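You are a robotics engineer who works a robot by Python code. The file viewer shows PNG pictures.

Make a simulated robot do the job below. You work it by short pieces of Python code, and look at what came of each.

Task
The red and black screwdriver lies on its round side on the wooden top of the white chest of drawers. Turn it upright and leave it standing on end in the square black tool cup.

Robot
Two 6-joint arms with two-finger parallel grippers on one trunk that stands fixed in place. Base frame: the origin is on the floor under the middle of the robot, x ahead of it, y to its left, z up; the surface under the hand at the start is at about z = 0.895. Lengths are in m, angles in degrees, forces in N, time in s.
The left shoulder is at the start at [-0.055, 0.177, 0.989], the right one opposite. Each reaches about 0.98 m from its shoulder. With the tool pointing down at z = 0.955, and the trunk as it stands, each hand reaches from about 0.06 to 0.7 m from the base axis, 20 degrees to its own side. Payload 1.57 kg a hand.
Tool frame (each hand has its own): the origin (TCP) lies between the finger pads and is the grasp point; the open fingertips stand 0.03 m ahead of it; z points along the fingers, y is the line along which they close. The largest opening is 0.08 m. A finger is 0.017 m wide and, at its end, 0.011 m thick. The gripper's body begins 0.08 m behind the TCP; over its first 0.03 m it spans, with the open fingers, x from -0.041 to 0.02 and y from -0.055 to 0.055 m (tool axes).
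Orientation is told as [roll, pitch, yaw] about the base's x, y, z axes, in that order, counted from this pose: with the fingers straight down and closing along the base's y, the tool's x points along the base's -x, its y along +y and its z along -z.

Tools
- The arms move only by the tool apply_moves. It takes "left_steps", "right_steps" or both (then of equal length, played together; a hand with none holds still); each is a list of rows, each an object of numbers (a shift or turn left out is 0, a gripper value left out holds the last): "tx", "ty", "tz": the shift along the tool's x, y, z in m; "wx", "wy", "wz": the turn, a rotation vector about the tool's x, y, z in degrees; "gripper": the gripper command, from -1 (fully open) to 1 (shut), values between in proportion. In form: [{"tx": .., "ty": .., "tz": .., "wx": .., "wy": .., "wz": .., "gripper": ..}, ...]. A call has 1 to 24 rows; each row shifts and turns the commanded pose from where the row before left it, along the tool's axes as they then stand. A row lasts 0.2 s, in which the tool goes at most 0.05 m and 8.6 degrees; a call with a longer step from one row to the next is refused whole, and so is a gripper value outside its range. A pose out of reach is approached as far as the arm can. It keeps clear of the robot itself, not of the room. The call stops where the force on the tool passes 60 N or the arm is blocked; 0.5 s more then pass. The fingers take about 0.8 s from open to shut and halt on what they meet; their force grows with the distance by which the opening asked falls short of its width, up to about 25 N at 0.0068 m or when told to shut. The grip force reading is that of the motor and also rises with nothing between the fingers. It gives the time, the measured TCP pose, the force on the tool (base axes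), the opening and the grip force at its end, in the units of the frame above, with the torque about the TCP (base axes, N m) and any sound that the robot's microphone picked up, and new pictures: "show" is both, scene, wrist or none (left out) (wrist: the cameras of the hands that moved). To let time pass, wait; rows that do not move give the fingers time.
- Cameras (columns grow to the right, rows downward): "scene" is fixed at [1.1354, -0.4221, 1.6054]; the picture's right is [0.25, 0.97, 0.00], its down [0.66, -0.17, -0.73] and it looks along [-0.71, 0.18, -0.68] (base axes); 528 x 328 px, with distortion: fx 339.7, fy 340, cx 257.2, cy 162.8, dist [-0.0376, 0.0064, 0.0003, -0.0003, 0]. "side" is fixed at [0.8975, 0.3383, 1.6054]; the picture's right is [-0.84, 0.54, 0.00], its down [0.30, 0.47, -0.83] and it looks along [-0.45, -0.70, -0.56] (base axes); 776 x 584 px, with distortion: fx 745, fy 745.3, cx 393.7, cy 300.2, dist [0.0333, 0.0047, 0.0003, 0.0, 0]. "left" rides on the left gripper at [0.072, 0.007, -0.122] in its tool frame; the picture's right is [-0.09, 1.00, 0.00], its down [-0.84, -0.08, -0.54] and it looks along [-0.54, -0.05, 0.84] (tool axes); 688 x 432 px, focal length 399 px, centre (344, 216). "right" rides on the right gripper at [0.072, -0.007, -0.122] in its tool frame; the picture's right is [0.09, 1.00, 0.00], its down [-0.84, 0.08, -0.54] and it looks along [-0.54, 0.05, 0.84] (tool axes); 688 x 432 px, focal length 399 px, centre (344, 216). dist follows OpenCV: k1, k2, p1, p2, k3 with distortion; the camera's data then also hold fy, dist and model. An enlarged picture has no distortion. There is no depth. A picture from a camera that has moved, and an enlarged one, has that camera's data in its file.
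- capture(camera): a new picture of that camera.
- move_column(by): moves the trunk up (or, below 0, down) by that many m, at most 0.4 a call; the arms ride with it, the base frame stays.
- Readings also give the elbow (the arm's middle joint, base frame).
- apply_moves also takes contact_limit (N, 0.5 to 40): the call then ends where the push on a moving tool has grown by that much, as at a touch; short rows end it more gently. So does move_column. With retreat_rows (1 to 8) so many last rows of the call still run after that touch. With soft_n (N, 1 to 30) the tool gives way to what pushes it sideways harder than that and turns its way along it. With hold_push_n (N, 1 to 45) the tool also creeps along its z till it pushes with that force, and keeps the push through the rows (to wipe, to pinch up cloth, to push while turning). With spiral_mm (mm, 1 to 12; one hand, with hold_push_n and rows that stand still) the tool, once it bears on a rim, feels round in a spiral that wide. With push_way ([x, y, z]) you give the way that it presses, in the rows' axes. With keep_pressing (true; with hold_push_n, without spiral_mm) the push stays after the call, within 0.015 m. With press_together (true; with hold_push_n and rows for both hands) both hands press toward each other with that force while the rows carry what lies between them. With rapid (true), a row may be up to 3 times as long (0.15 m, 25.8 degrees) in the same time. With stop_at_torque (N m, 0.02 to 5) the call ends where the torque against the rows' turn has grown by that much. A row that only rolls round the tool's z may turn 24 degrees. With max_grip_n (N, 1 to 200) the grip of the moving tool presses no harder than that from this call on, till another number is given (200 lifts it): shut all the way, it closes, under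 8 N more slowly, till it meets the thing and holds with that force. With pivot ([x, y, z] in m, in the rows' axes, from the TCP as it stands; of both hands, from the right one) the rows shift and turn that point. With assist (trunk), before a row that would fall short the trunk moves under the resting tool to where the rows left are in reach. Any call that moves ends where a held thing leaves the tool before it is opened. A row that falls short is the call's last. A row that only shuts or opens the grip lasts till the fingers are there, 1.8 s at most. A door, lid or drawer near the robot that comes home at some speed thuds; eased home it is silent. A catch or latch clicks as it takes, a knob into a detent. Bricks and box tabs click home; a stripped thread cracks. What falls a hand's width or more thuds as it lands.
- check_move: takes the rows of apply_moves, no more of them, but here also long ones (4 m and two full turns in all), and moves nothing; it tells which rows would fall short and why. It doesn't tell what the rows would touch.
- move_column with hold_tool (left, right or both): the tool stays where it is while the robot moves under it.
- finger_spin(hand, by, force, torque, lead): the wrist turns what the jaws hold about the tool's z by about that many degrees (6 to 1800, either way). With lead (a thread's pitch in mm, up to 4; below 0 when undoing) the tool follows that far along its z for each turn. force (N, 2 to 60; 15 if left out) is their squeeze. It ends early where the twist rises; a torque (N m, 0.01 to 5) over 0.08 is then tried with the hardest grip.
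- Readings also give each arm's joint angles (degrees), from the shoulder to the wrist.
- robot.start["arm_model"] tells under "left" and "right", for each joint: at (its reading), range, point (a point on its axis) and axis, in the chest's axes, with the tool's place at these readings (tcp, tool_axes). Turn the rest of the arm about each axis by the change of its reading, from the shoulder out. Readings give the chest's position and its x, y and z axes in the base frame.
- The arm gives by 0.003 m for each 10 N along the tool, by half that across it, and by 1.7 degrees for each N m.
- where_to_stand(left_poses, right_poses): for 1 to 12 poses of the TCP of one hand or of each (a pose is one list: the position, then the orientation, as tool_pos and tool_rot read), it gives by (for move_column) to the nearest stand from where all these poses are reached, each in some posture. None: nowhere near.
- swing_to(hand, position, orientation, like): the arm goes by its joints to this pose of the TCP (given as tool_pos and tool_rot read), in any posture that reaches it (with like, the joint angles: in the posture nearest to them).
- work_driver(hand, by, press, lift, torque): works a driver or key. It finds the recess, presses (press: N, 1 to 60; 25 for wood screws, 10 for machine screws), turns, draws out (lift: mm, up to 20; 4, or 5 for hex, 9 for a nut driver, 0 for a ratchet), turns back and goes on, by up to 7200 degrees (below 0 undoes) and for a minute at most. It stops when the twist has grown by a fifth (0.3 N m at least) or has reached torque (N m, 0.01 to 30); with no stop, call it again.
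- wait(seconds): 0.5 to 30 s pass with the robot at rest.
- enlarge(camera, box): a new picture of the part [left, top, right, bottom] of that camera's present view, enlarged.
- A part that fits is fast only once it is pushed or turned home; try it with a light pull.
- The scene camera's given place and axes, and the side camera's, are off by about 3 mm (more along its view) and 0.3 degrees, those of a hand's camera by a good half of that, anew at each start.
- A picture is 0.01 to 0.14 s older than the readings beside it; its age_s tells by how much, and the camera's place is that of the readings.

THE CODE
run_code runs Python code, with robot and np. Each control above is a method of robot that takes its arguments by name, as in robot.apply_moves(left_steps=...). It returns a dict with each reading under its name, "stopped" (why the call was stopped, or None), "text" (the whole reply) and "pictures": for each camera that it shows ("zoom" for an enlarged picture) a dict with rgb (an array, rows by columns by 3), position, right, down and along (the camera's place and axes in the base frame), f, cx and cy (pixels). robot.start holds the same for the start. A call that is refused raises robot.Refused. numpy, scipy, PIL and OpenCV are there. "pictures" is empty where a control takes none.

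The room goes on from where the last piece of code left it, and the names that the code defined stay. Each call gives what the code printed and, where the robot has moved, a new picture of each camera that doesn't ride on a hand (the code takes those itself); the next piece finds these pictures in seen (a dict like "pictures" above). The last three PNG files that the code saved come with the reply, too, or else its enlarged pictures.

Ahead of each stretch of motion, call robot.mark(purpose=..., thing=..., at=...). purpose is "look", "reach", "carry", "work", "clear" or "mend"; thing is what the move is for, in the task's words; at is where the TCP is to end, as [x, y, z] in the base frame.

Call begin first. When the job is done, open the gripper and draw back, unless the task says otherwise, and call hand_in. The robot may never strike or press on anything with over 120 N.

Request:
begin()

```text
The code runs in /workdir/runs/start0.
time: 0.0
left_tool_pos: [0.4133, -0.036, 1.2534]
left_tool_rot: [0.0, 0.0, -0.1]
left_ft_force: [-0.1, 0.5, 0.2]
left_wrist_torque: [0.02, 0.02, 0.03]
left_grip_width: 0.0798
left_finger_force: 0.1
left_joint angles: [-28.5, 21.7, 0.0, 43.9, -4.0, 82.7, 28.7]
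left_elbow: [0.1013, 0.1172, 1.2872]
right_tool_pos: [0.2937, -0.4039, 1.2474]
right_tool_rot: [0.0, 0.1, 0.0]
right_ft_force: [0.1, -0.6, -0.6]
right_wrist_torque: [0.0, -0.02, -0.01]
right_grip_width: 0.08
right_finger_force: 0.1
right_joint angles: [39.3, -0.3, 0.0, 55.1, 5.3, 83.5, -39.6]
right_elbow: [-0.0092, -0.1748, 1.329]
trunk travel left (down, up): [-0.272, 0.056]
chest position: [-0.0851, 0.0005, 0.9933]
chest axes: [[0.9895, -0.0002, -0.1447], [0.0002, 1.0, 0.0], [0.1447, 0.0, 0.9895]]
at 0 s; pictures: scene, side
```

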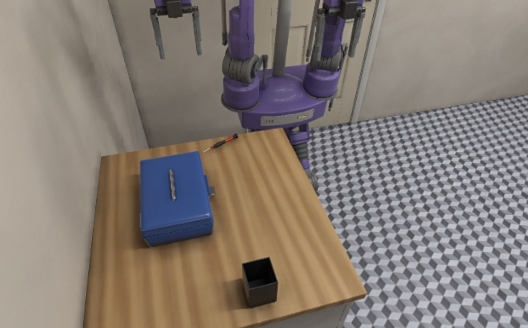

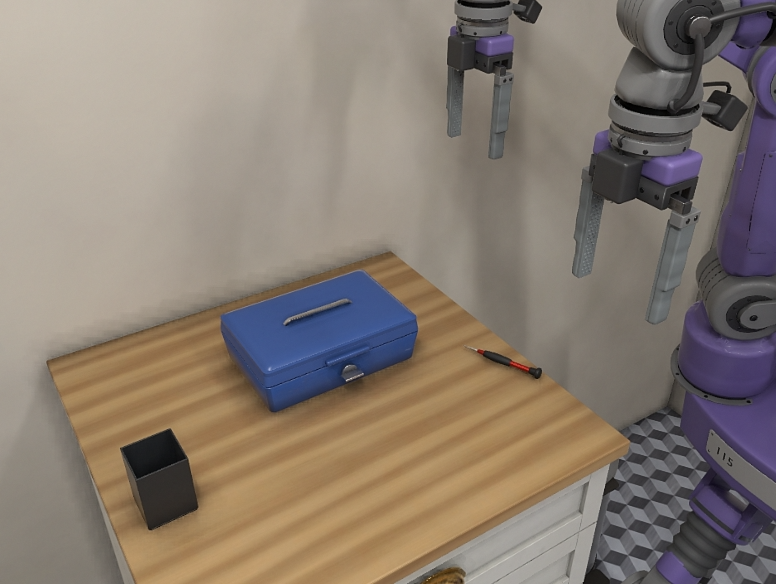

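```python
print(robot.start.keys())
print(robot.start['arm_model'])
for k,v in robot.start['pictures'].items():
    print(k,{a:b for a,b in v.items() if a!='rgb'})
z1=robot.enlarge(camera='side',box=[450,320,560,400])
z2=robot.enlarge(camera='side',box=[100,415,230,540])
z3=robot.enlarge(camera='scene',box=[190,120,260,166])
for z in (z1,z2,z3):
    print(z['text']); print({a:b for a,b in z['pictures']['zoom'].items() if a!='rgb'}, z['pictures']['zoom']['rgb'].shape)
```

```text
dict_keys(['stopped', 'text', 'time', 'left_tool_pos', 'left_tool_rot', 'left_ft_force', 'left_wrist_torque', 'left_grip_width', 'left_finger_force', 'left_joint angles', 'left_elbow', 'right_tool_pos', 'right_tool_rot', 'right_ft_force', 'right_wrist_torque', 'right_grip_width', 'right_finger_force', 'right_joint angles', 'right_elbow', 'trunk travel left (down, up)', 'chest position', 'chest axes', 'pictures', 'arm_model'])
{'left': {'at': [-28.46, 21.69, 0.0, 43.93, -3.98, 82.69, 28.7], 'range': [[-129.0, 129.0], [-52.0, 84.0], [0.0, 0.0], [28.0, 167.0], [-164.0, 164.0], [-115.0, 115.0], [-172.0, 172.0]], 'point': [[0.03, 0.1766, -0.1619], [0.03, 0.1766, 0.0], [0.0635, 0.1584, 0.0957], [0.1415, 0.1161, 0.3189], [0.3347, 0.0114, 0.5471], [0.4226, -0.0363, 0.5471], [0.4321, -0.0363, 0.4827]], 'axis': [[0.0, 0.0, 1.0], [0.0, 0.0, 0.0], [0.0, 0.0, 0.0], [0.0, 0.0, 0.0], [-0.8791, 0.4766, 0.0], [0.4754, 0.877, 0.0695], [-0.1447, 0.0001, 0.9895]], 'slides': [False, False, False, False, False, False, False], 'tcp': [0.4545, -0.0363, 0.3294], 'tool_axes': [[-0.9895, 0.0002, -0.1447], [0.0002, 1.0, 0.0], [0.1447, -0.0001, -0.9895]]}, 'right': {'at': [39.34, -0.34, 0.0, 55.13, 5.31, 83.54, -39.63], 'range': [[-129.0, 129.0], [-52.0, 84.0], [0.0, 0.0], [28.0, 167.0], [-164.0, 164.0], [-115.0, 115.0], [-172.0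, 172.0]], 'point': [[0.03, -0.1766, -0.1619], [0.03, -0.1766, 0.0], [0.0295, -0.1762, 0.103], [0.0284, -0.1753, 0.3432], [0.2294, -0.34, 0.5243], [0.3068, -0.4034, 0.5243], [0.3162, -0.4034, 0.46]], 'axis': [[0.0, 0.0, -1.0], [0.0, 0.0, 0.0], [0.0, 0.0, 0.0], [0.0, 0.0, 0.0], [0.7734, -0.6339, 0.0], [0.6312, 0.7701, 0.0926], [0.1453, -0.0001, -0.9894]], 'slides': [False, False, False, False, False, False, False], 'tcp': [0.3387, -0.4034, 0.3067], 'tool_axes': [[-0.9894, 0.0002, -0.1453], [0.0002, 1.0, -0.0001], [0.1453, -0.0001, -0.9894]]}}
scene {'position': array([ 1.1354, -0.4221,  1.6054]), 'right': array([0.2515, 0.9679, 0.    ]), 'down': array([ 0.659 , -0.1712, -0.7324]), 'along': array([-0.7089,  0.1842, -0.6809]), 'f': 339.7, 'cx': 257.2, 'cy': 162.8, 'fy': 340.0, 'dist': array([-0.0376,  0.0064,  0.0003, -0.0003,  0.    ]), 'model': 'radial', 'age_s': 0.056}
right {'position': array([ 0.2235, -0.4104,  1.3685]), 'right': array([-9.090e-02,  9.959e-01, -2.000e-04]), 'down': array([0.8363, 0.0764, 0.5429]), 'along': array([ 0.5407,  0.0492, -0.8398]), 'f': 398.9, 'cx': 344.0, 'cy': 216.0, 'age_s': 0.02}
left {'position': array([ 0.3413, -0.0299,  1.375 ]), 'right': array([ 0.0936,  0.9956, -0.001 ]), 'down': array([ 0.8369, -0.0782,  0.5417]), 'along': array([ 0.5392, -0.0515, -0.8406]), 'f': 398.9, 'cx': 344.0, 'cy': 216.0, 'age_s': 0.029}
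side {'position': array([0.8975, 0.3383, 1.6054]), 'right': array([-0.8412,  0.5408,  0.    ]), 'down': array([ 0.3024,  0.4704, -0.829 ]), 'along': array([-0.4483, -0.6973, -0.5592]), 'f': 745.0, 'cx': 393.7, 'cy': 300.2, 'fy': 745.3, 'dist': array([0.0333, 0.0047, 0.0003, 0.    , 0.    ]), 'model': 'radial', 'age_s': 0.038}
7.07 times; it has an f, cx and cy of its own
{'position': array([0.8975, 0.3383, 1.6054]), 'right': array([-0.8412,  0.5408,  0.    ]), 'down': array([ 0.3024,  0.4704, -0.829 ]), 'along': array([-0.4483, -0.6973, -0.5592]), 'f': 5266.7, 'cx': -397.7, 'cy': -130.5, 'age_s': 0.038} (584, 776, 3)
4.69 times; it has an f, cx and cy of its own
{'position': array([0.8975, 0.3383, 1.6054]), 'right': array([-0.8412,  0.5408,  0.    ]), 'down': array([ 0.3024,  0.4704, -0.829 ]), 'along': array([-0.4483, -0.6973, -0.5592]), 'f': 3494.7, 'cx': 1454.4, 'cy': -534.8, 'age_s': 0.038} (584, 776, 3)
7.13 times; it has an f, cx and cy of its own
{'position': array([ 1.1354, -0.4221,  1.6054]), 'right': array([0.2515, 0.9679, 0.    ]), 'down': array([ 0.659 , -0.1712, -0.7324]), 'along': array([-0.7089,  0.1842, -0.6809]), 'f': 2423.4, 'cx': 494.0, 'cy': 305.7, 'age_s': 0.056} (328, 528, 3)
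at 0 s; pictures: 002_zoom.png, 003_zoom.png, 004_zoom.png
```

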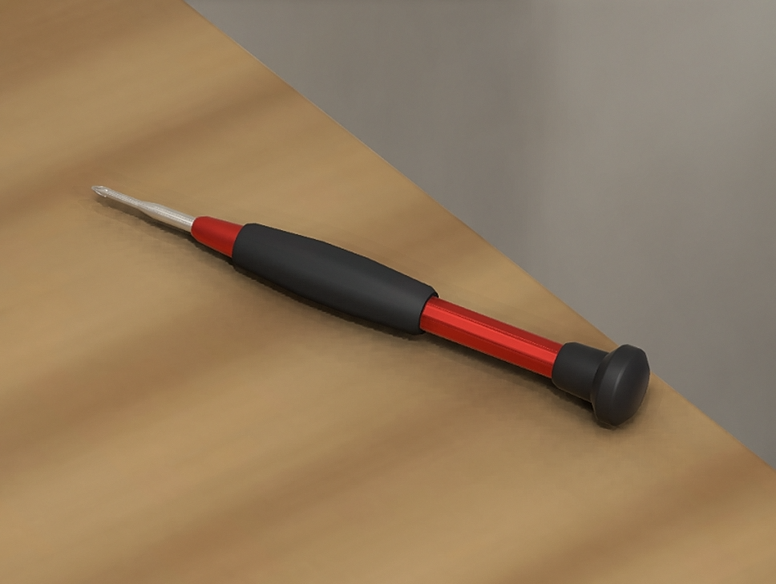

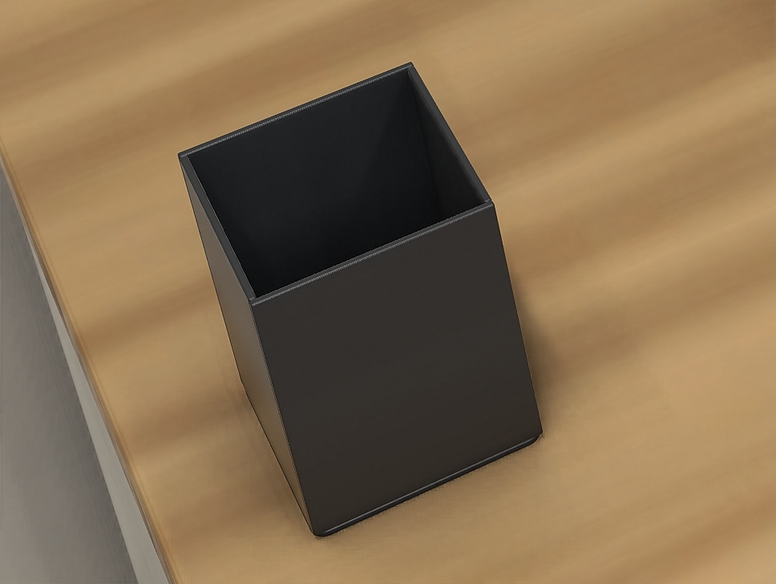

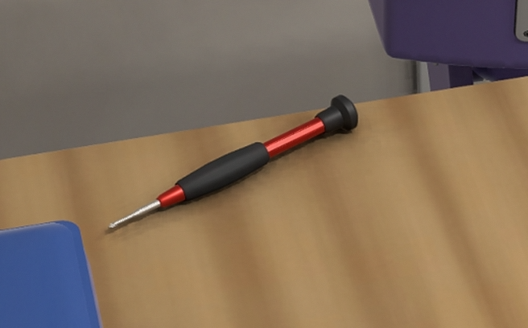

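```python
from PIL import Image
z4=robot.enlarge(camera='scene',box=[215,250,305,312])
Image.fromarray(z4['pictures']['zoom']['rgb']).resize((1056,656),Image.LANCZOS).save('a.png')
Image.fromarray(robot.start['pictures']['left']['rgb']).save('b.png')
Image.fromarray(robot.start['pictures']['right']['rgb']).save('c.png')
print({a:b for a,b in z4['pictures']['zoom'].items() if a!='rgb'})
```

```text
{'position': array([ 1.1354, -0.4221,  1.6054]), 'right': array([0.2515, 0.9679, 0.    ]), 'down': array([ 0.659 , -0.1712, -0.7324]), 'along': array([-0.7089,  0.1842, -0.6809]), 'f': 1773.9, 'cx': 249.2, 'cy': -455.8, 'age_s': 0.056}
at 0 s; pictures: a.png, b.png, c.png
```

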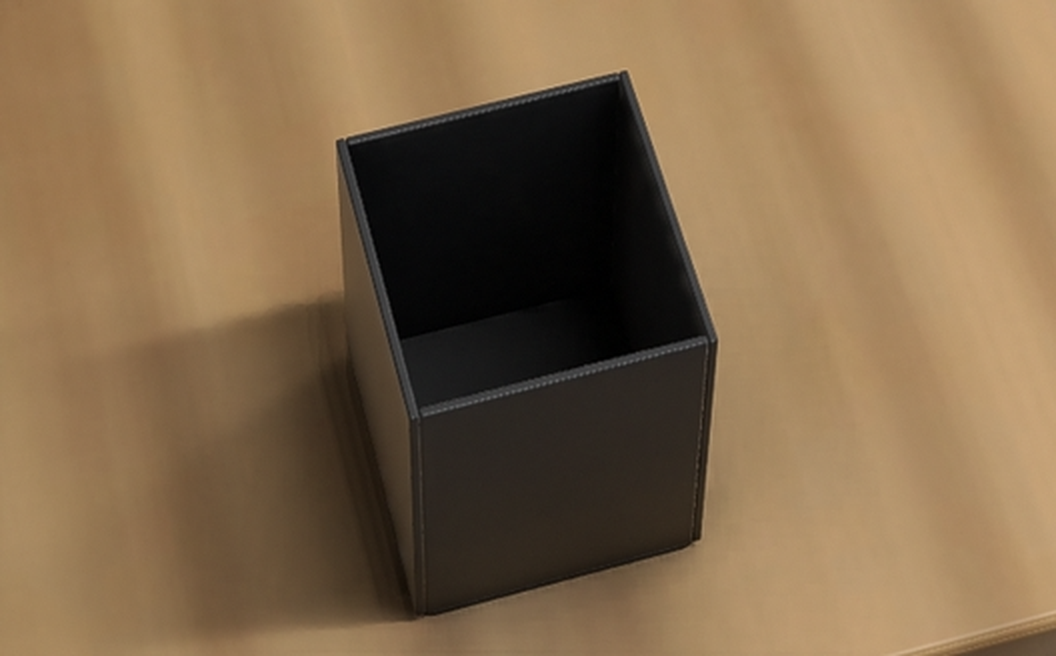

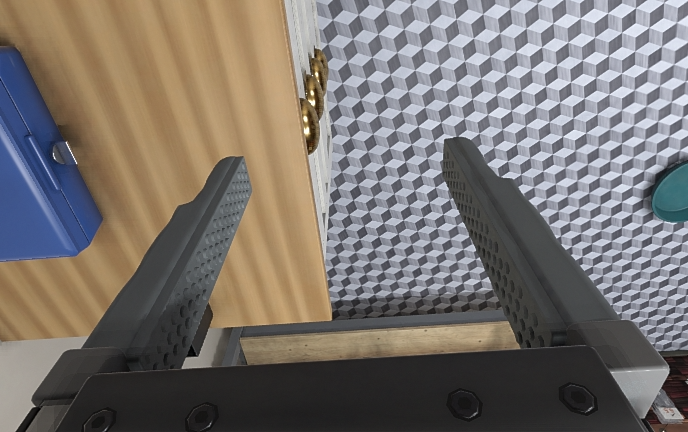

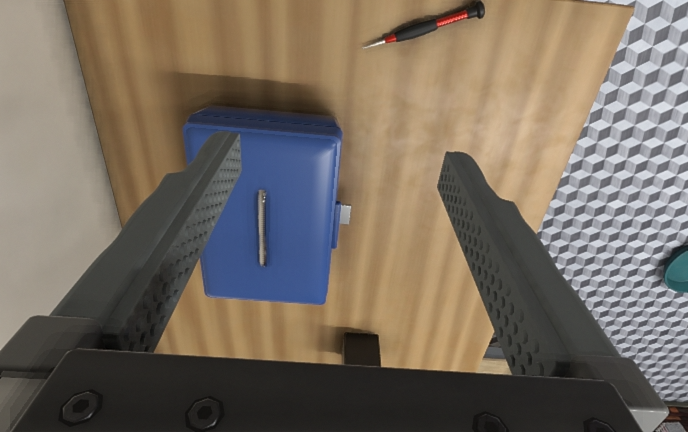

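```python
import cv2
def ray(p,u,v):
    if 'dist' in p and p.get('dist') is not None:
        K=np.array([[p['f'],0,p['cx']],[0,p.get('fy',p['f']),p['cy']],[0,0,1]])
        x,y=cv2.undistortPoints(np.array([[[u,v]]],float),K,np.array(p['dist']))[0,0]
    else:
        x=(u-p['cx'])/p['f']; y=(v-p['cy'])/p['f']
    d=np.array(p['along'])+x*np.array(p['right'])+y*np.array(p['down'])
    return np.array(p['position']),d/np.linalg.norm(d)
def tri(*rs):
    A=np.zeros((3,3));b=np.zeros(3)
    for o,d in rs:
        M=np.eye(3)-np.outer(d,d);A+=M;b+=M@o
    X=np.linalg.solve(A,b)
    return X,[round(float(np.linalg.norm(np.cross(X-o,d))),4) for o,d in rs]
def onz(r,z):
    o,d=r; return o+d*(z-o[2])/d[2]
def proj(p,X):
    d=np.array(X)-p['position']; z=d@p['along']
    return p['cx']+p['f']*(d@p['right'])/z, p['cy']+p['f']*(d@p['down'])/z
Z1,Z2,Z3,Z4=[z['pictures']['zoom'] for z in (z1,z2,z3,z4)]
R0=robot.start['pictures']['right']
np.set_printoptions(precision=4,suppress=True)
print('tip',tri(ray(Z1,92,188),ray(Z3,108,229),ray(R0,363,46)),tri(ray(Z1,92,188),ray(Z3,108,229)))
print('cap',tri(ray(Z1,622,385),ray(Z3,343,113),ray(R0,480,10)),tri(ray(Z1,622,385),ray(Z3,343,113)))
print('grip end',tri(ray(Z1,427,311),ray(Z3,265,153)))
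print('grip front',tri(ray(Z1,240,245),ray(Z3,182,192)))
# cup corners
sc={'near-right':(411,62),'near-left':(494,203),'far-left':(252,303),'far-right':(179,154)}
sn={'near-right':(339/2,140/2),'near-left':(626/2,71/2),'far-left':(716/2,340/2),'far-right':(413/2,418/2)}
C={}
for k in sc:
    C[k],e=tri(ray(Z2,*sc[k]),ray(Z4,*sn[k])); print(k,C[k],e)
print('bottom far-left',tri(ray(Z2,315,537),ray(Z4,698/2,542/2)))
S=robot.start['pictures']['side'];SC=robot.start['pictures']['scene']
print('table corners',tri(ray(S,629,441),ray(SC,282,128)),tri(ray(S,391,252),ray(SC,101,157)))
```

```text
tip (array([ 0.3037, -0.3831,  0.8945]), [0.0009, 0.0007, 0.0012]) (array([ 0.3041, -0.3837,  0.8946]), [0.0004, 0.0004])
cap (array([ 0.2558, -0.2651,  0.8997]), [0.0008, 0.0014, 0.0009]) (array([ 0.2542, -0.2659,  0.8983]), [0.0008, 0.0008])
grip end (array([ 0.2732, -0.3067,  0.8982]), [0.0003, 0.0003])
grip front (array([ 0.2908, -0.3479,  0.8971]), [0.0009, 0.0009])
near-right [ 0.7675 -0.3593  0.9771] [0.0005, 0.0005]
near-left [ 0.7669 -0.3002  0.9771] [0.0006, 0.0006]
far-left [ 0.8265 -0.2998  0.9774] [0.0006, 0.0006]
far-right [ 0.827  -0.3586  0.9771] [0.0006, 0.0006]
bottom far-left (array([ 0.8267, -0.2999,  0.8934]), [0.0004, 0.0004])
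table corners (array([ 0.2414, -0.1006,  0.8905]), [0.0003, 0.0003]) (array([ 0.2334, -0.7037,  0.8841]), [0.0007, 0.0007])
at 0 s; pictures: none, as the robot has not moved
```

```python
z5=robot.enlarge(camera='right',box=[350,0,500,70]);Z5=z5['pictures']['zoom']
z6=robot.enlarge(camera='side',box=[560,180,720,330]);Z6=z6['pictures']['zoom']
z7=robot.enlarge(camera='side',box=[425,60,535,170]);Z7=z7['pictures']['zoom']
for Z in (Z5,Z6,Z7): print({a:b for a,b in Z.items() if a!='rgb'})
def onx(r,x):
    o,d=r; return o+d*(x-o[0])/d[0]
print('floor',onx(ray(Z4,403/2,340/2),0.7698),onx(ray(Z4,570/2,301/2),0.7695))
```

```text
{'position': array([ 0.2235, -0.4104,  1.3685]), 'right': array([-0.0909,  0.9959, -0.0002]), 'down': array([0.8363, 0.0764, 0.5429]), 'along': array([ 0.5407,  0.0492, -0.8398]), 'f': 1829.7, 'cx': -27.5, 'cy': 990.7, 'age_s': 0.02}
{'position': array([0.8975, 0.3383, 1.6054]), 'right': array([-0.8412,  0.5408,  0.    ]), 'down': array([ 0.3024,  0.4704, -0.829 ]), 'along': array([-0.4483, -0.6973, -0.5592]), 'f': 2907.1, 'cx': -568.2, 'cy': 467.6, 'age_s': 0.038}
{'position': array([0.8975, 0.3383, 1.6054]), 'right': array([-0.8412,  0.5408,  0.    ]), 'down': array([ 0.3024,  0.4704, -0.829 ]), 'along': array([-0.4483, -0.6973, -0.5592]), 'f': 3972.8, 'cx': -71.3, 'cy': 1276.1, 'age_s': 0.038}
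floor [ 0.7698 -0.3481  0.8947] [ 0.7695 -0.3111  0.8934]
at 0 s; pictures: 006_zoom.png, 007_zoom.png, 008_zoom.png
```

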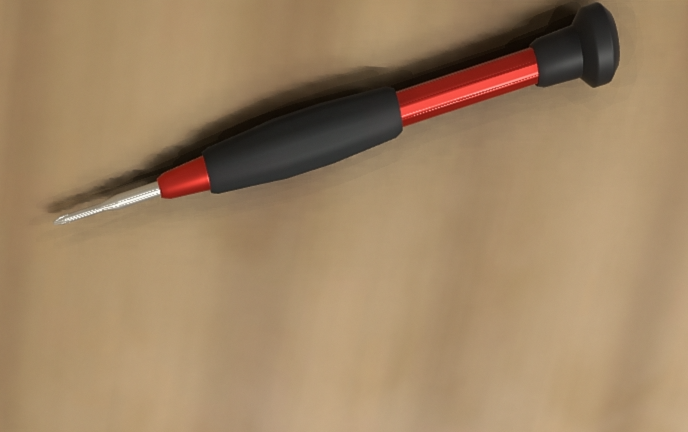

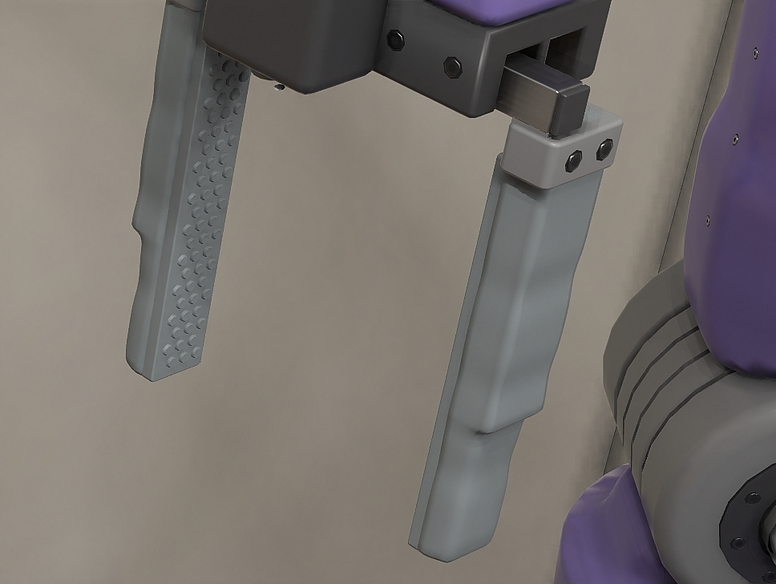

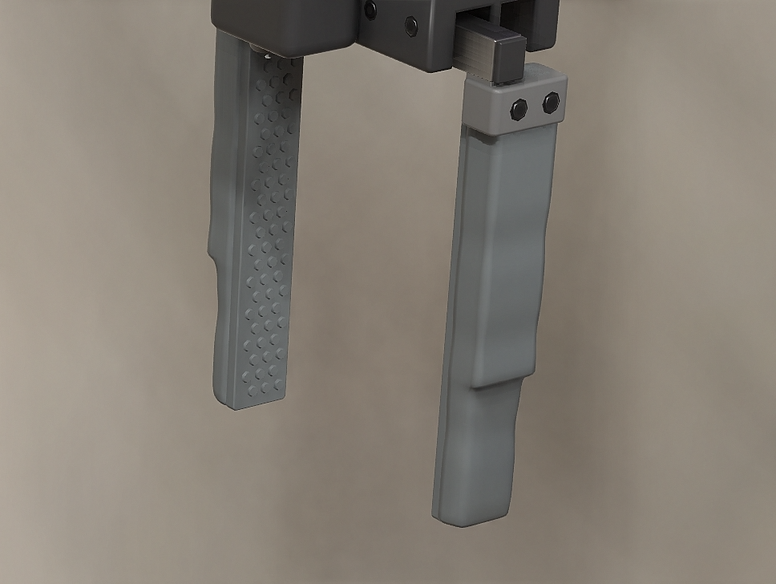

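```python
from scipy.spatial.transform import Rotation as Rot
pts={'tip':((92,188),(108,229),(55,222)),'cone':((196,227),(160,203),(161,187)),'gripfront':((241,246),(182,192),(208,174)),'gripend':((428,312),(265,153),(399,107)),'neck':((562,362),(322,125),(536,67)),'cap':((622,385),(343,113),(598,45))}
P={}
for k,(p1,p3,p5) in pts.items():
    P[k],e=tri(ray(Z1,*p1),ray(Z3,*p3),ray(Z5,*p5)); print(k,P[k],e,np.linalg.norm(P[k]-P['tip']).round(4))
a=P['tip']-P['cap'];a/=np.linalg.norm(a);print(a,np.degrees(np.arctan2(a[1],a[0])))
# fingertip check
print('right finger inner corners pred',[np.round(proj(Z7,np.array([0.2937+dx,-0.4039-0.04,1.2174])),1) for dx in(0.0085,-0.0085)],'seen (235,410),(285,400)')
print('left',[np.round(proj(Z6,np.array([0.4133+dx,-0.036-0.04,1.2234])),1) for dx in(0.0085,-0.0085)],'seen (152,381),(201,367)')
B=np.diag([-1.,1,-1])
def R_of(rpy): return Rot.from_euler('xyz',rpy,degrees=True).as_matrix()@B
def rpy_of(R): return Rot.from_matrix(R@B).as_euler('xyz',degrees=True)
def frame(x,z):
    x=np.array(x,float);z=np.array(z,float);return np.column_stack([x,np.cross(z,x),z])
up=np.array([0,0,1.])
ah=a*[1,1,0];ah/=np.linalg.norm(ah)
th=np.radians(25)
Rg=frame(np.cos(th)*ah+np.sin(th)*up,np.sin(th)*ah-np.cos(th)*up)
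G=P['tip']-a*0.099
corner=np.array([G[0],G[1],0.8925])-0.005*ah
pg=corner-0.03*Rg[:,2]+0.0085*Rg[:,0]
print(pg,rpy_of(Rg))
def Rplace(hd,t):
    h=np.array([np.cos(np.radians(hd)),np.sin(np.radians(hd)),0]);t=np.radians(t)
    return frame(-np.cos(t)*up-np.sin(t)*h,np.cos(t)*h-np.sin(t)*up)
for hd in(-45,-10,0,45):
  for t in (25,33):
    Rp=Rplace(hd,t)
    for z in (0.992,1.10):
        pp=np.array([0.80,-0.33,z])-0.025*Rp[:,2]
        print(hd,t,z,robot.where_to_stand(right_poses=[list(pg)+list(rpy_of(Rg)),list(pp)+list(rpy_of(Rp))])['text'])
```

```text
tip [ 0.3052 -0.3832  0.8955] [0.0006, 0.0008, 0.0004] 0.0
cone [ 0.295  -0.3586  0.8966] [0.0007, 0.0007, 0.0002] 0.0266
gripfront [ 0.291  -0.3478  0.8972] [0.001, 0.001, 0.0003] 0.0381
gripend [ 0.273  -0.3064  0.898 ] [0.0004, 0.0004, 0.0004] 0.0833
neck [ 0.2615 -0.2771  0.8996] [0.0004, 0.0006, 0.0003] 0.1148
cap [ 0.2557 -0.265   0.8997] [0.0008, 0.0015, 0.001] 0.1282
[ 0.3859 -0.922  -0.0327] -67.28614784763984
right finger inner corners pred [array([228.8, 402.6]), array([281.4, 389.3])] seen (235,410),(285,400)
left [array([147.1, 378. ]), array([197. , 358.3])] seen (152,381),(201,367)
[ 0.2631 -0.2827  0.9233] [  0.      25.     112.7139]
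-45 25 0.992 by: 0.0
-45 25 1.1 by: None
-45 33 0.992 by: None
-45 33 1.1 by: None
-10 25 0.992 by: 0.0
-10 25 1.1 by: 0.0
-10 33 0.992 by: 0.0
-10 33 1.1 by: 0.0
0 25 0.992 by: 0.0
0 25 1.1 by: 0.0
0 33 0.992 by: 0.0
0 33 1.1 by: 0.0
45 25 0.992 by: None
45 25 1.1 by: None
45 33 0.992 by: None
45 33 1.1 by: None
at 0 s; pictures: scene, side
```

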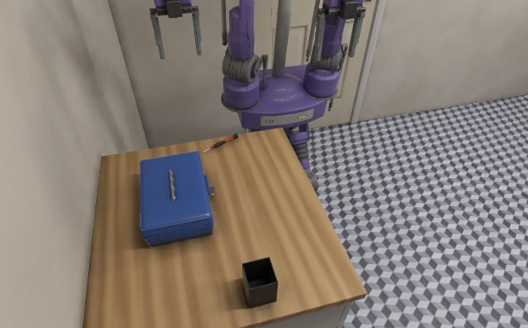

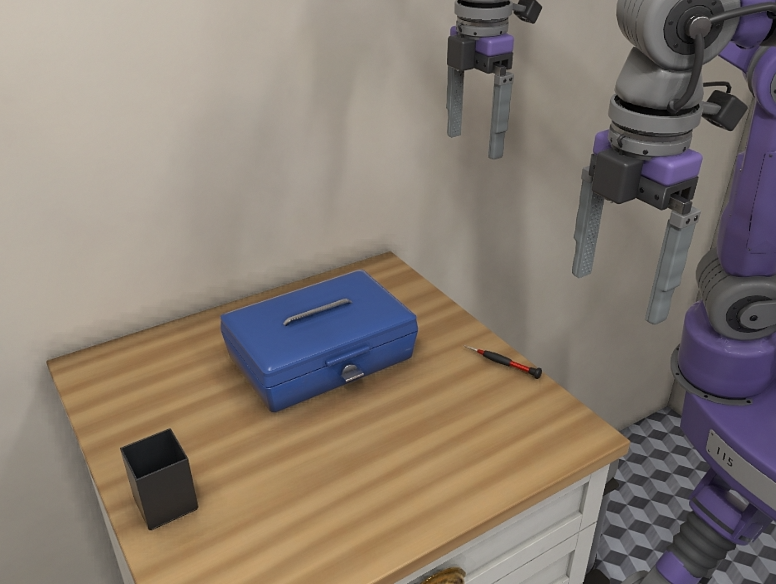

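```python
from scipy.spatial.transform import Slerp
def rows_from(poses,p0,R0_,grip=None):
    rows=[];p,R=np.array(p0,float),R0_
    for i,(q,Q) in enumerate(poses):
        t=R.T@(q-p);w=Rot.from_matrix(R.T@Q).as_rotvec(degrees=True)
        r=dict(tx=t[0],ty=t[1],tz=t[2],wx=w[0],wy=w[1],wz=w[2])
        r={k:float(v) for k,v in r.items()}
        if grip is not None and grip[i] is not None: r['gripper']=float(grip[i])
        rows.append(r);p,R=q,Q
    return rows
def maxstep(rows): return max(np.linalg.norm([r['tx'],r['ty'],r['tz']]) for r in rows),max(np.linalg.norm([r['wx'],r['wy'],r['wz']]) for r in rows)
def sl(Ra,Rb,s): return Slerp([0,1],Rot.from_matrix([Ra,Rb]))(np.clip(s,0,1)).as_matrix()
def ease(n,k=3):
    v=np.minimum(1,np.minimum(np.arange(1,n+1),np.arange(n,0,-1))/k);return np.cumsum(v)/v.sum()
def bez(ps,s):
    ps=[np.array(p,float) for p in ps]
    while len(ps)>1: ps=[(1-s)*p+s*q for p,q in zip(ps[:-1],ps[1:])]
    return ps[0]
def cur(r): return np.array(r['right_tool_pos']),R_of(r['right_tool_rot'])
p0,Rs=cur(robot.start)
G=P['tip']-a*0.103
corner=np.array([G[0],G[1],0.8945])-0.005*ah
pg=corner-0.03*Rg[:,2]+0.0085*Rg[:,0]
pre=pg+[0,0,0.05]
Rp=Rplace(-10,25)
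pp=np.array([0.80,-0.33,1.12])-0.025*Rp[:,2]
path=[(bez([p0,pre+[0,0,0.12],pre],s),sl(Rs,Rg,s)) for s in np.linspace(0,1,7)[1:]]+[(pg,Rg),(pg+[0,0,0.08],Rg)]
path+=[(bez([pg+[0,0,0.08],pg+[0.05,0,0.25],pp+[-0.2,0.03,0.04],pp],s),sl(Rg,Rp,s)) for s in np.linspace(0,1,11)[1:]]+[(pp-[0,0,0.125],Rp)]
print(robot.check_move(right_steps=rows_from(path,p0,Rs))['text'])
print(pg,pre,np.degrees(Rot.from_matrix(Rs.T@Rg).magnitude()),np.degrees(Rot.from_matrix(Rg.T@Rp).magnitude()))
# blue box corners
for (u,v),(u2,v2) in [((417,322),(201,153)),((268,378),(212,219))]:
    print(tri(ray(S,u,v),ray(SC,u2,v2)))
```

```text
every row is in reach
[ 0.2616 -0.279   0.9253] [ 0.2616 -0.279   0.9753] 114.49794201376689 140.37381735501384
(array([ 0.3861, -0.3941,  0.9638]), [0.0006, 0.0006])
(array([ 0.6235, -0.4007,  0.9591]), [0.0013, 0.0013])
at 0 s; pictures: scene, side
```

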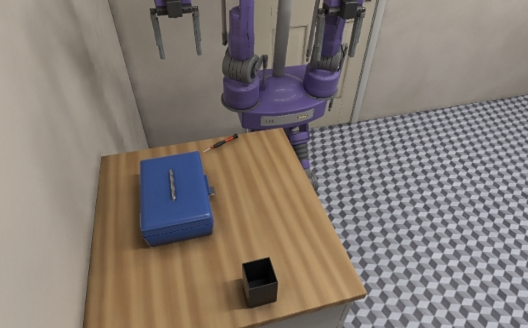

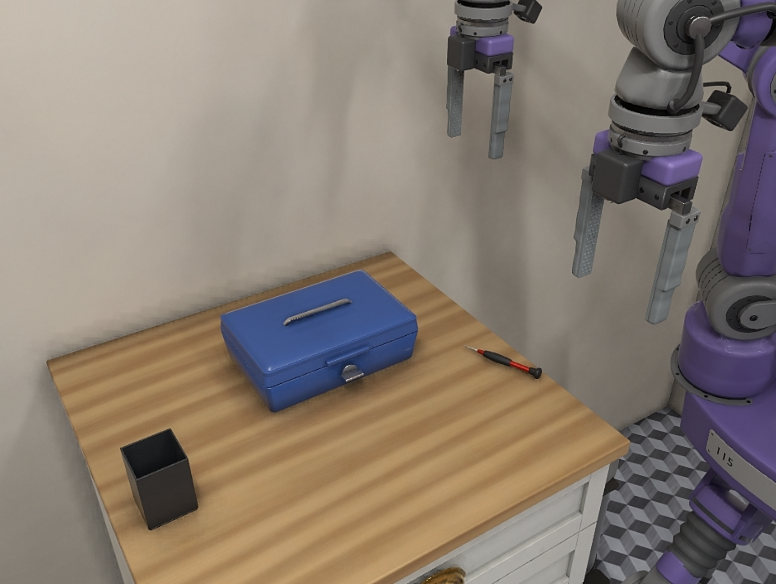

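```python
pre=pg+[0,0,0.035]
ss=ease(18)
path=[(bez([p0,pre+[0,0,0.13],pre],s),sl(Rs,Rg,s)) for s in ss]
rows=rows_from(path,p0,Rs,grip=[-1+1.2*s for s in ss])
print(maxstep(rows))
robot.mark(purpose='reach',thing='red and black screwdriver',at=[float(x) for x in pg])
r=robot.apply_moves(right_steps=rows,show='wrist')
print(r['text'])
W1=r['pictures']['right']
Image.fromarray(W1['rgb']).save('a.png')
print({k:np.round(proj(W1,v),1) for k,v in P.items()})
```

```text
(np.float64(0.02422266917865567), np.float64(7.156121375860453))
time: 4.0
left_tool_pos: [0.4133, -0.036, 1.2534]
left_tool_rot: [0.0, 0.0, -0.1]
left_ft_force: [-0.4, -0.5, 0.0]
left_wrist_torque: [0.02, -0.02, -0.01]
left_grip_width: 0.0798
left_finger_force: 0.0
left_joint angles: [-28.5, 21.7, 0.0, 43.9, -4.0, 82.7, 28.7]
left_elbow: [0.1013, 0.1172, 1.2872]
right_tool_pos: [0.2633, -0.2782, 0.9619]
right_tool_rot: [-0.2, 25.2, 112.5]
right_ft_force: [-0.1, 0.3, 0.3]
right_wrist_torque: [-0.03, 0.0, -0.01]
right_grip_width: 0.0321
right_finger_force: 0.2
right_joint angles: [3.5, -25.1, 0.0, 108.6, -23.3, 71.4, -110.4]
right_elbow: [-0.1549, -0.1708, 1.3178]
right joints allow a turn about the tool's z of: [280.0, -60.0]
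trunk travel left (down, up): [-0.272, 0.056]
chest position: [-0.0851, 0.0005, 0.9933]
chest axes: [[0.9895, 0.0, -0.1446], [0.0, 1.0, 0.0], [0.1446, 0.0, 0.9895]]
{'tip': array([360.5, -43.1]), 'cone': array([355.5,  14.1]), 'gripfront': array([352.6,  38.2]), 'gripend': array([346.3, 131.8]), 'neck': array([339.8, 194.1]), 'cap': array([339. , 220.4])}
at 4 s; pictures: scene, side, a.png
```

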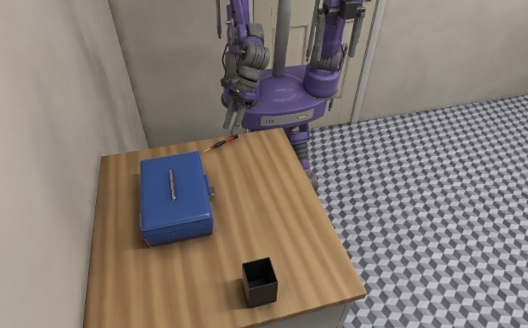

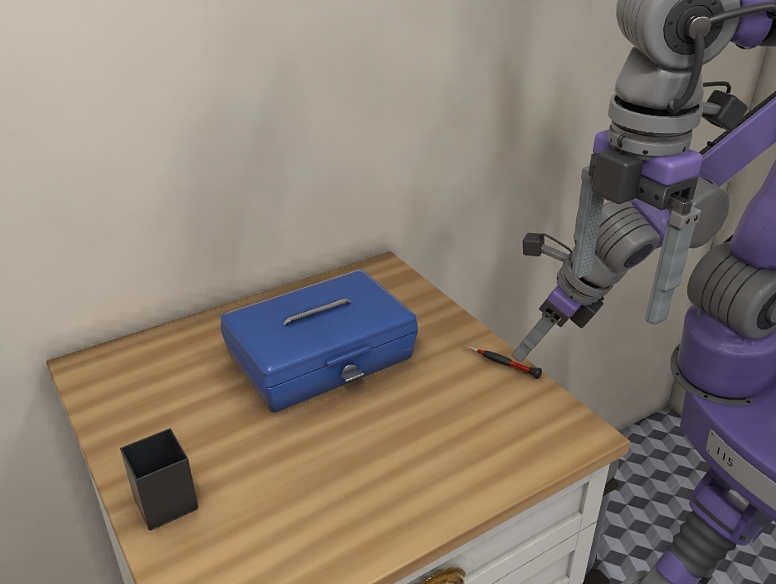

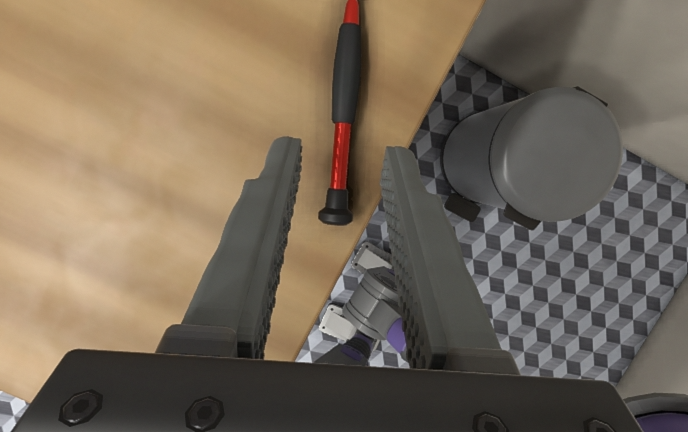

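```python
r1=r
Y1=robot.enlarge(camera='right',box=[240,100,440,230])['pictures']['zoom']
Y2=robot.enlarge(camera='side',box=[460,310,570,390])['pictures']['zoom']
Y3=robot.enlarge(camera='scene',box=[190,112,260,158])['pictures']['zoom']
p1,R1=cur(r1)
def fc(p,R,w):
    return {(sx,sy):p+R@np.array([sx*0.0085,sy*w/2,0.03]) for sx in(1,-1) for sy in(1,-1)}
for n,Y in (('wrist',Y1),('side',Y2),('scene',Y3)):
    print(n,{k:np.round(proj(Y,v),1).tolist() for k,v in fc(p1,R1,0.0321).items()})
    print({k:np.round(proj(Y,v),1).tolist() for k,v in P.items()})
print(Y1['position'],W1['position'])
```

```text
wrist {(1, 1): [486.8, 167.5], (1, -1): [224.8, 144.2], (-1, 1): [467.5, 289.1], (-1, -1): [219.4, 268.3]}
{'tip': [412.0, -475.7], 'cone': [395.5, -285.5], 'gripfront': [385.8, -205.3], 'gripend': [365.0, 105.5], 'neck': [343.3, 312.8], 'cap': [340.6, 400.1]}
side {(1, 1): [446.4, 212.9], (1, -1): [376.2, 289.7], (-1, 1): [509.3, 265.8], (-1, -1): [440.2, 343.8]}
{'tip': [20.0, 256.5], 'cone': [125.5, 294.7], 'gripfront': [170.8, 312.4], 'gripend': [358.9, 381.7], 'neck': [492.1, 431.0], 'cap': [552.1, 452.1]}
scene {(1, 1): [260.3, 118.1], (1, -1): [299.7, 152.6], (-1, 1): [289.5, 118.4], (-1, -1): [328.9, 152.6]}
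{'tip': [110.0, 286.5], 'cone': [161.0, 261.2], 'gripfront': [183.2, 250.9], 'gripend': [265.8, 210.3], 'neck': [323.0, 182.6], 'cap': [346.0, 170.7]}
[ 0.2736 -0.2886  1.1022] [ 0.2736 -0.2886  1.1022]
at 4 s; pictures: 030_zoom.png, 031_zoom.png, 032_zoom.png
```

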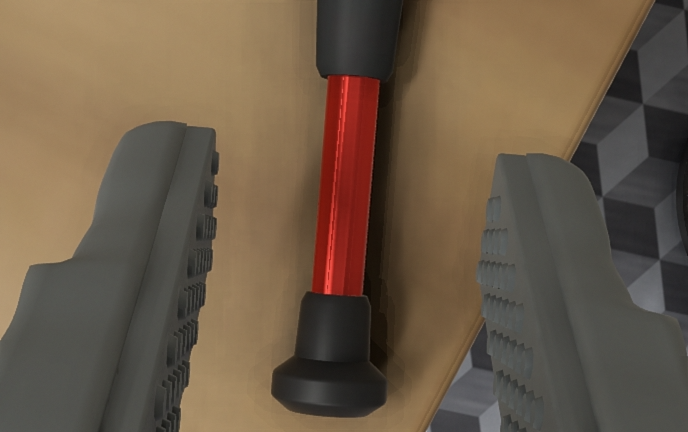

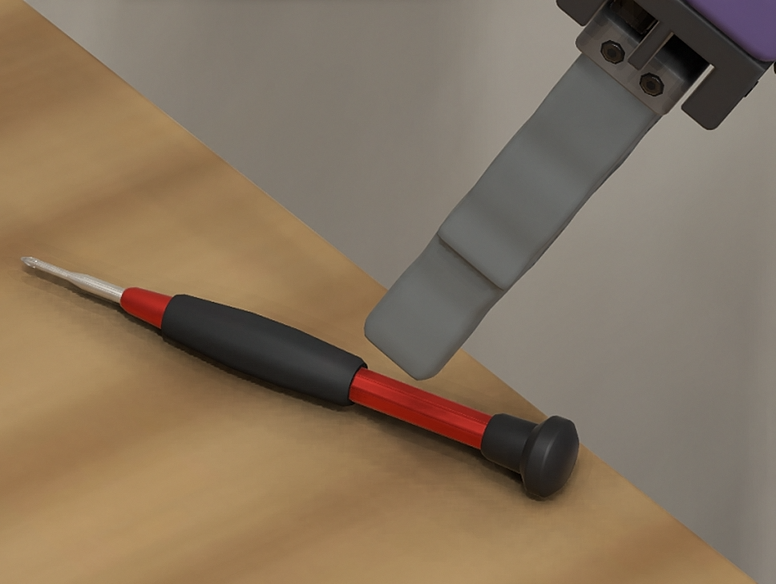

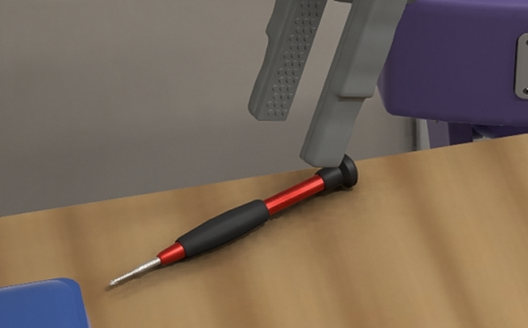

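```python
print([np.round(proj(Y2,p1+R1@np.array([sx*0.0085,-0.016-t,0.03])),1) for sx in (1,-1) for t in (0.008,0.011)])
def cray(Y,uv,off): return ray(Y,uv[0]-off[0],uv[1]-off[1])
oW,oS,oC=(1,-15),(6,10),(-2,2.5)
ge=tri(cray(Y1,(354,80),oW),cray(Y2,(357,386),oS),cray(Y3,(265,210),oC))
ne=tri(cray(Y1,(337.5,296),oW),cray(Y2,(490,432),oS),cray(Y3,(322,183),oC))
cp=tri(cray(Y1,(329,388),oW),cray(Y2,(550,458),oS),cray(Y3,(345,171),oC))
tp=tri(cray(Y2,(21,260),oS),cray(Y3,(108,287),oC))
print(ge,ne,cp,tp,sep='\n')
# radii
d=np.linalg.norm(Y1['position']-cp[0])
print('cap dia',114/Y1['f']*d,'shaft',51/Y1['f']*np.linalg.norm(Y1['position']-ne[0]),'neck',68/Y1['f']*d)
```

```text
[array([358.4, 309.2]), array([351.6, 316.6]), array([422.7, 363.6]), array([416. , 371.2])]
(array([ 0.2753, -0.3063,  0.9011]), [0.0004, 0.0004, 0.0004])
(array([ 0.2632, -0.2772,  0.9024]), [0.0005, 0.0006, 0.0004])
(array([ 0.2578, -0.2645,  0.9023]), [0.0007, 0.0007, 0.0003])
(array([ 0.3067, -0.3831,  0.898 ]), [0.0, 0.0])
cap dia 0.017366492232163914 shaft 0.007710098818908972 neck 0.010358960278834616
at 4 s; pictures: none, as the robot has not moved
```

```python
a2=tp[0]-cp[0];a2/=np.linalg.norm(a2);ah=a2*[1,1,0];ah/=np.linalg.norm(ah)
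Rg=frame(np.cos(th)*ah+np.sin(th)*up,np.sin(th)*ah-np.cos(th)*up)
corner=ne[0]+0.0068*ah;corner[2]=0.8962
pg=corner-0.03*Rg[:,2]+0.0085*Rg[:,0]
print(pg,rpy_of(Rg),pg-p1)
ss=[0.14,0.28,0.42,0.56,0.70,0.83,0.93,1.0]
path=[(p1+(pg-p1)*s,sl(R1,Rg,s)) for s in ss]
robot.mark(purpose='reach',thing='red and black screwdriver',at=[float(x) for x in pg])
r=robot.apply_moves(right_steps=rows_from(path,p1,R1),contact_limit=4,show='wrist')
print(r['text'])
p2,R2=cur(r);print('corner',p2+R2@np.array([-0.0085,0,0.03]))
Y1=robot.enlarge(camera='right',box=[240,100,440,230])['pictures']['zoom']
Y3=robot.enlarge(camera='scene',box=[190,112,260,158])['pictures']['zoom']
```

```text
[ 0.2639 -0.2789  0.927 ] [  0.      25.     112.4154] [ 0.0006 -0.0007 -0.0349]
time: 6.5
left_tool_pos: [0.4133, -0.0359, 1.2534]
left_tool_rot: [0.0, 0.0, -0.1]
left_ft_force: [0.2, 0.8, -1.2]
left_wrist_torque: [0.0, 0.0, 0.01]
left_grip_width: 0.0798
left_finger_force: 0.0
left_joint angles: [-28.5, 21.7, 0.0, 43.9, -4.0, 82.7, 28.7]
left_elbow: [0.1013, 0.1172, 1.2872]
right_tool_pos: [0.2648, -0.2792, 0.9258]
right_tool_rot: [0.2, 25.0, 112.5]
right_ft_force: [-1.0, 0.1, -0.1]
right_wrist_torque: [0.01, -0.01, 0.0]
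right_grip_width: 0.0321
right_finger_force: 0.0
right_joint angles: [3.6, -20.4, 0.0, 117.4, -23.1, 71.8, -110.6]
right_elbow: [-0.1294, -0.1708, 1.3245]
right joints allow a turn about the tool's z of: [280.0, -60.0]
trunk travel left (down, up): [-0.272, 0.056]
chest position: [-0.0851, 0.0005, 0.9933]
chest axes: [[0.9895, 0.0, -0.1447], [0.0, 1.0, 0.0], [0.1447, 0.0, 0.9895]]
stopped in row 8 (right hand): the force on the tool changed by as much as was asked; the commanded pose now lies on the row's line, as far along as the tool got
corner [ 0.2666 -0.2838  0.895 ]
at 6 s; pictures: scene, side, 034_zoom.png, 035_zoom.png
```

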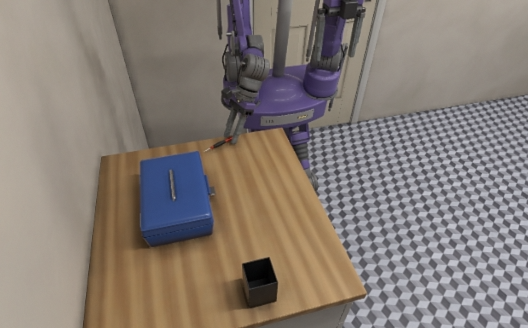

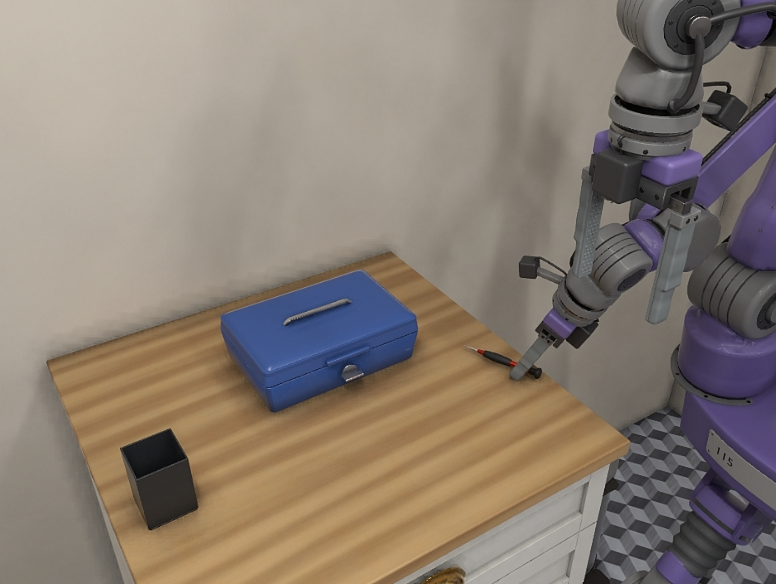

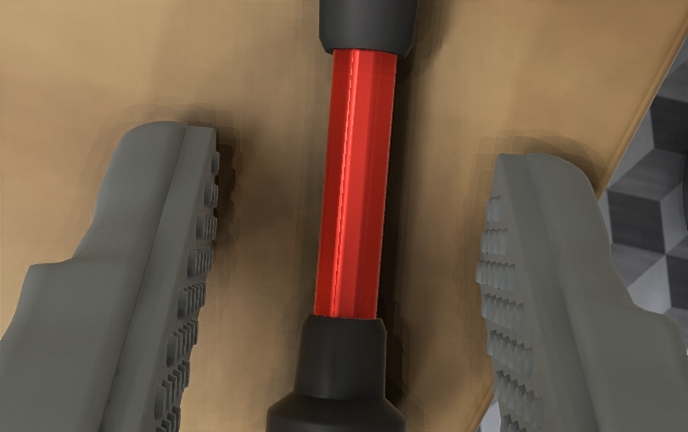

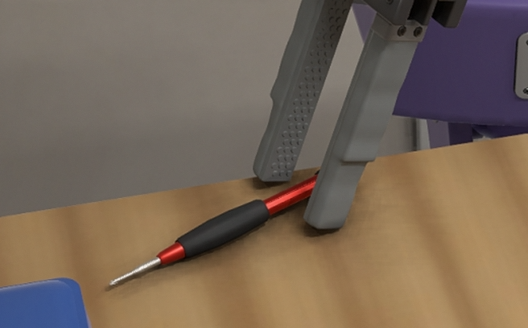

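```python
rows=rows_from([(p2+[0,0,0.0007],R2)],p2,R2,grip=[0.4])+[dict(gripper=1.0)]
r=robot.apply_moves(right_steps=rows,show='wrist')
print(r['text'])
p3,R3=cur(r)
W3=r['pictures']['right']
Y1=robot.enlarge(camera='right',box=[180,0,520,240])['pictures']['zoom']
Y2=robot.enlarge(camera='side',box=[460,310,570,390])['pictures']['zoom']
```

```text
time: 7.5
left_tool_pos: [0.4133, -0.036, 1.2534]
left_tool_rot: [0.0, 0.0, -0.1]
left_ft_force: [0.7, -0.9, 0.8]
left_wrist_torque: [-0.01, 0.04, 0.03]
left_grip_width: 0.0798
left_finger_force: 0.0
left_joint angles: [-28.5, 21.7, 0.0, 43.9, -4.0, 82.7, 28.7]
left_elbow: [0.1013, 0.1172, 1.2872]
right_tool_pos: [0.263, -0.2798, 0.9259]
right_tool_rot: [0.2, 25.0, 112.5]
right_ft_force: [-0.2, -1.2, 0.7]
right_wrist_torque: [0.03, -0.01, -0.03]
right_grip_width: 0.0059
right_finger_force: 24.5
right_joint angles: [3.6, -20.5, 0.0, 117.1, -23.1, 71.8, -110.6]
right_elbow: [-0.1266, -0.1673, 1.3225]
right joints allow a turn about the tool's z of: [280.0, -60.0]
trunk travel left (down, up): [-0.272, 0.056]
chest position: [-0.0851, 0.0005, 0.9933]
chest axes: [[0.9895, 0.0, -0.1447], [0.0, 1.0, 0.0], [0.1447, 0.0, 0.9895]]
at 8 s; pictures: scene, side, 038_zoom.png, 039_zoom.png
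```

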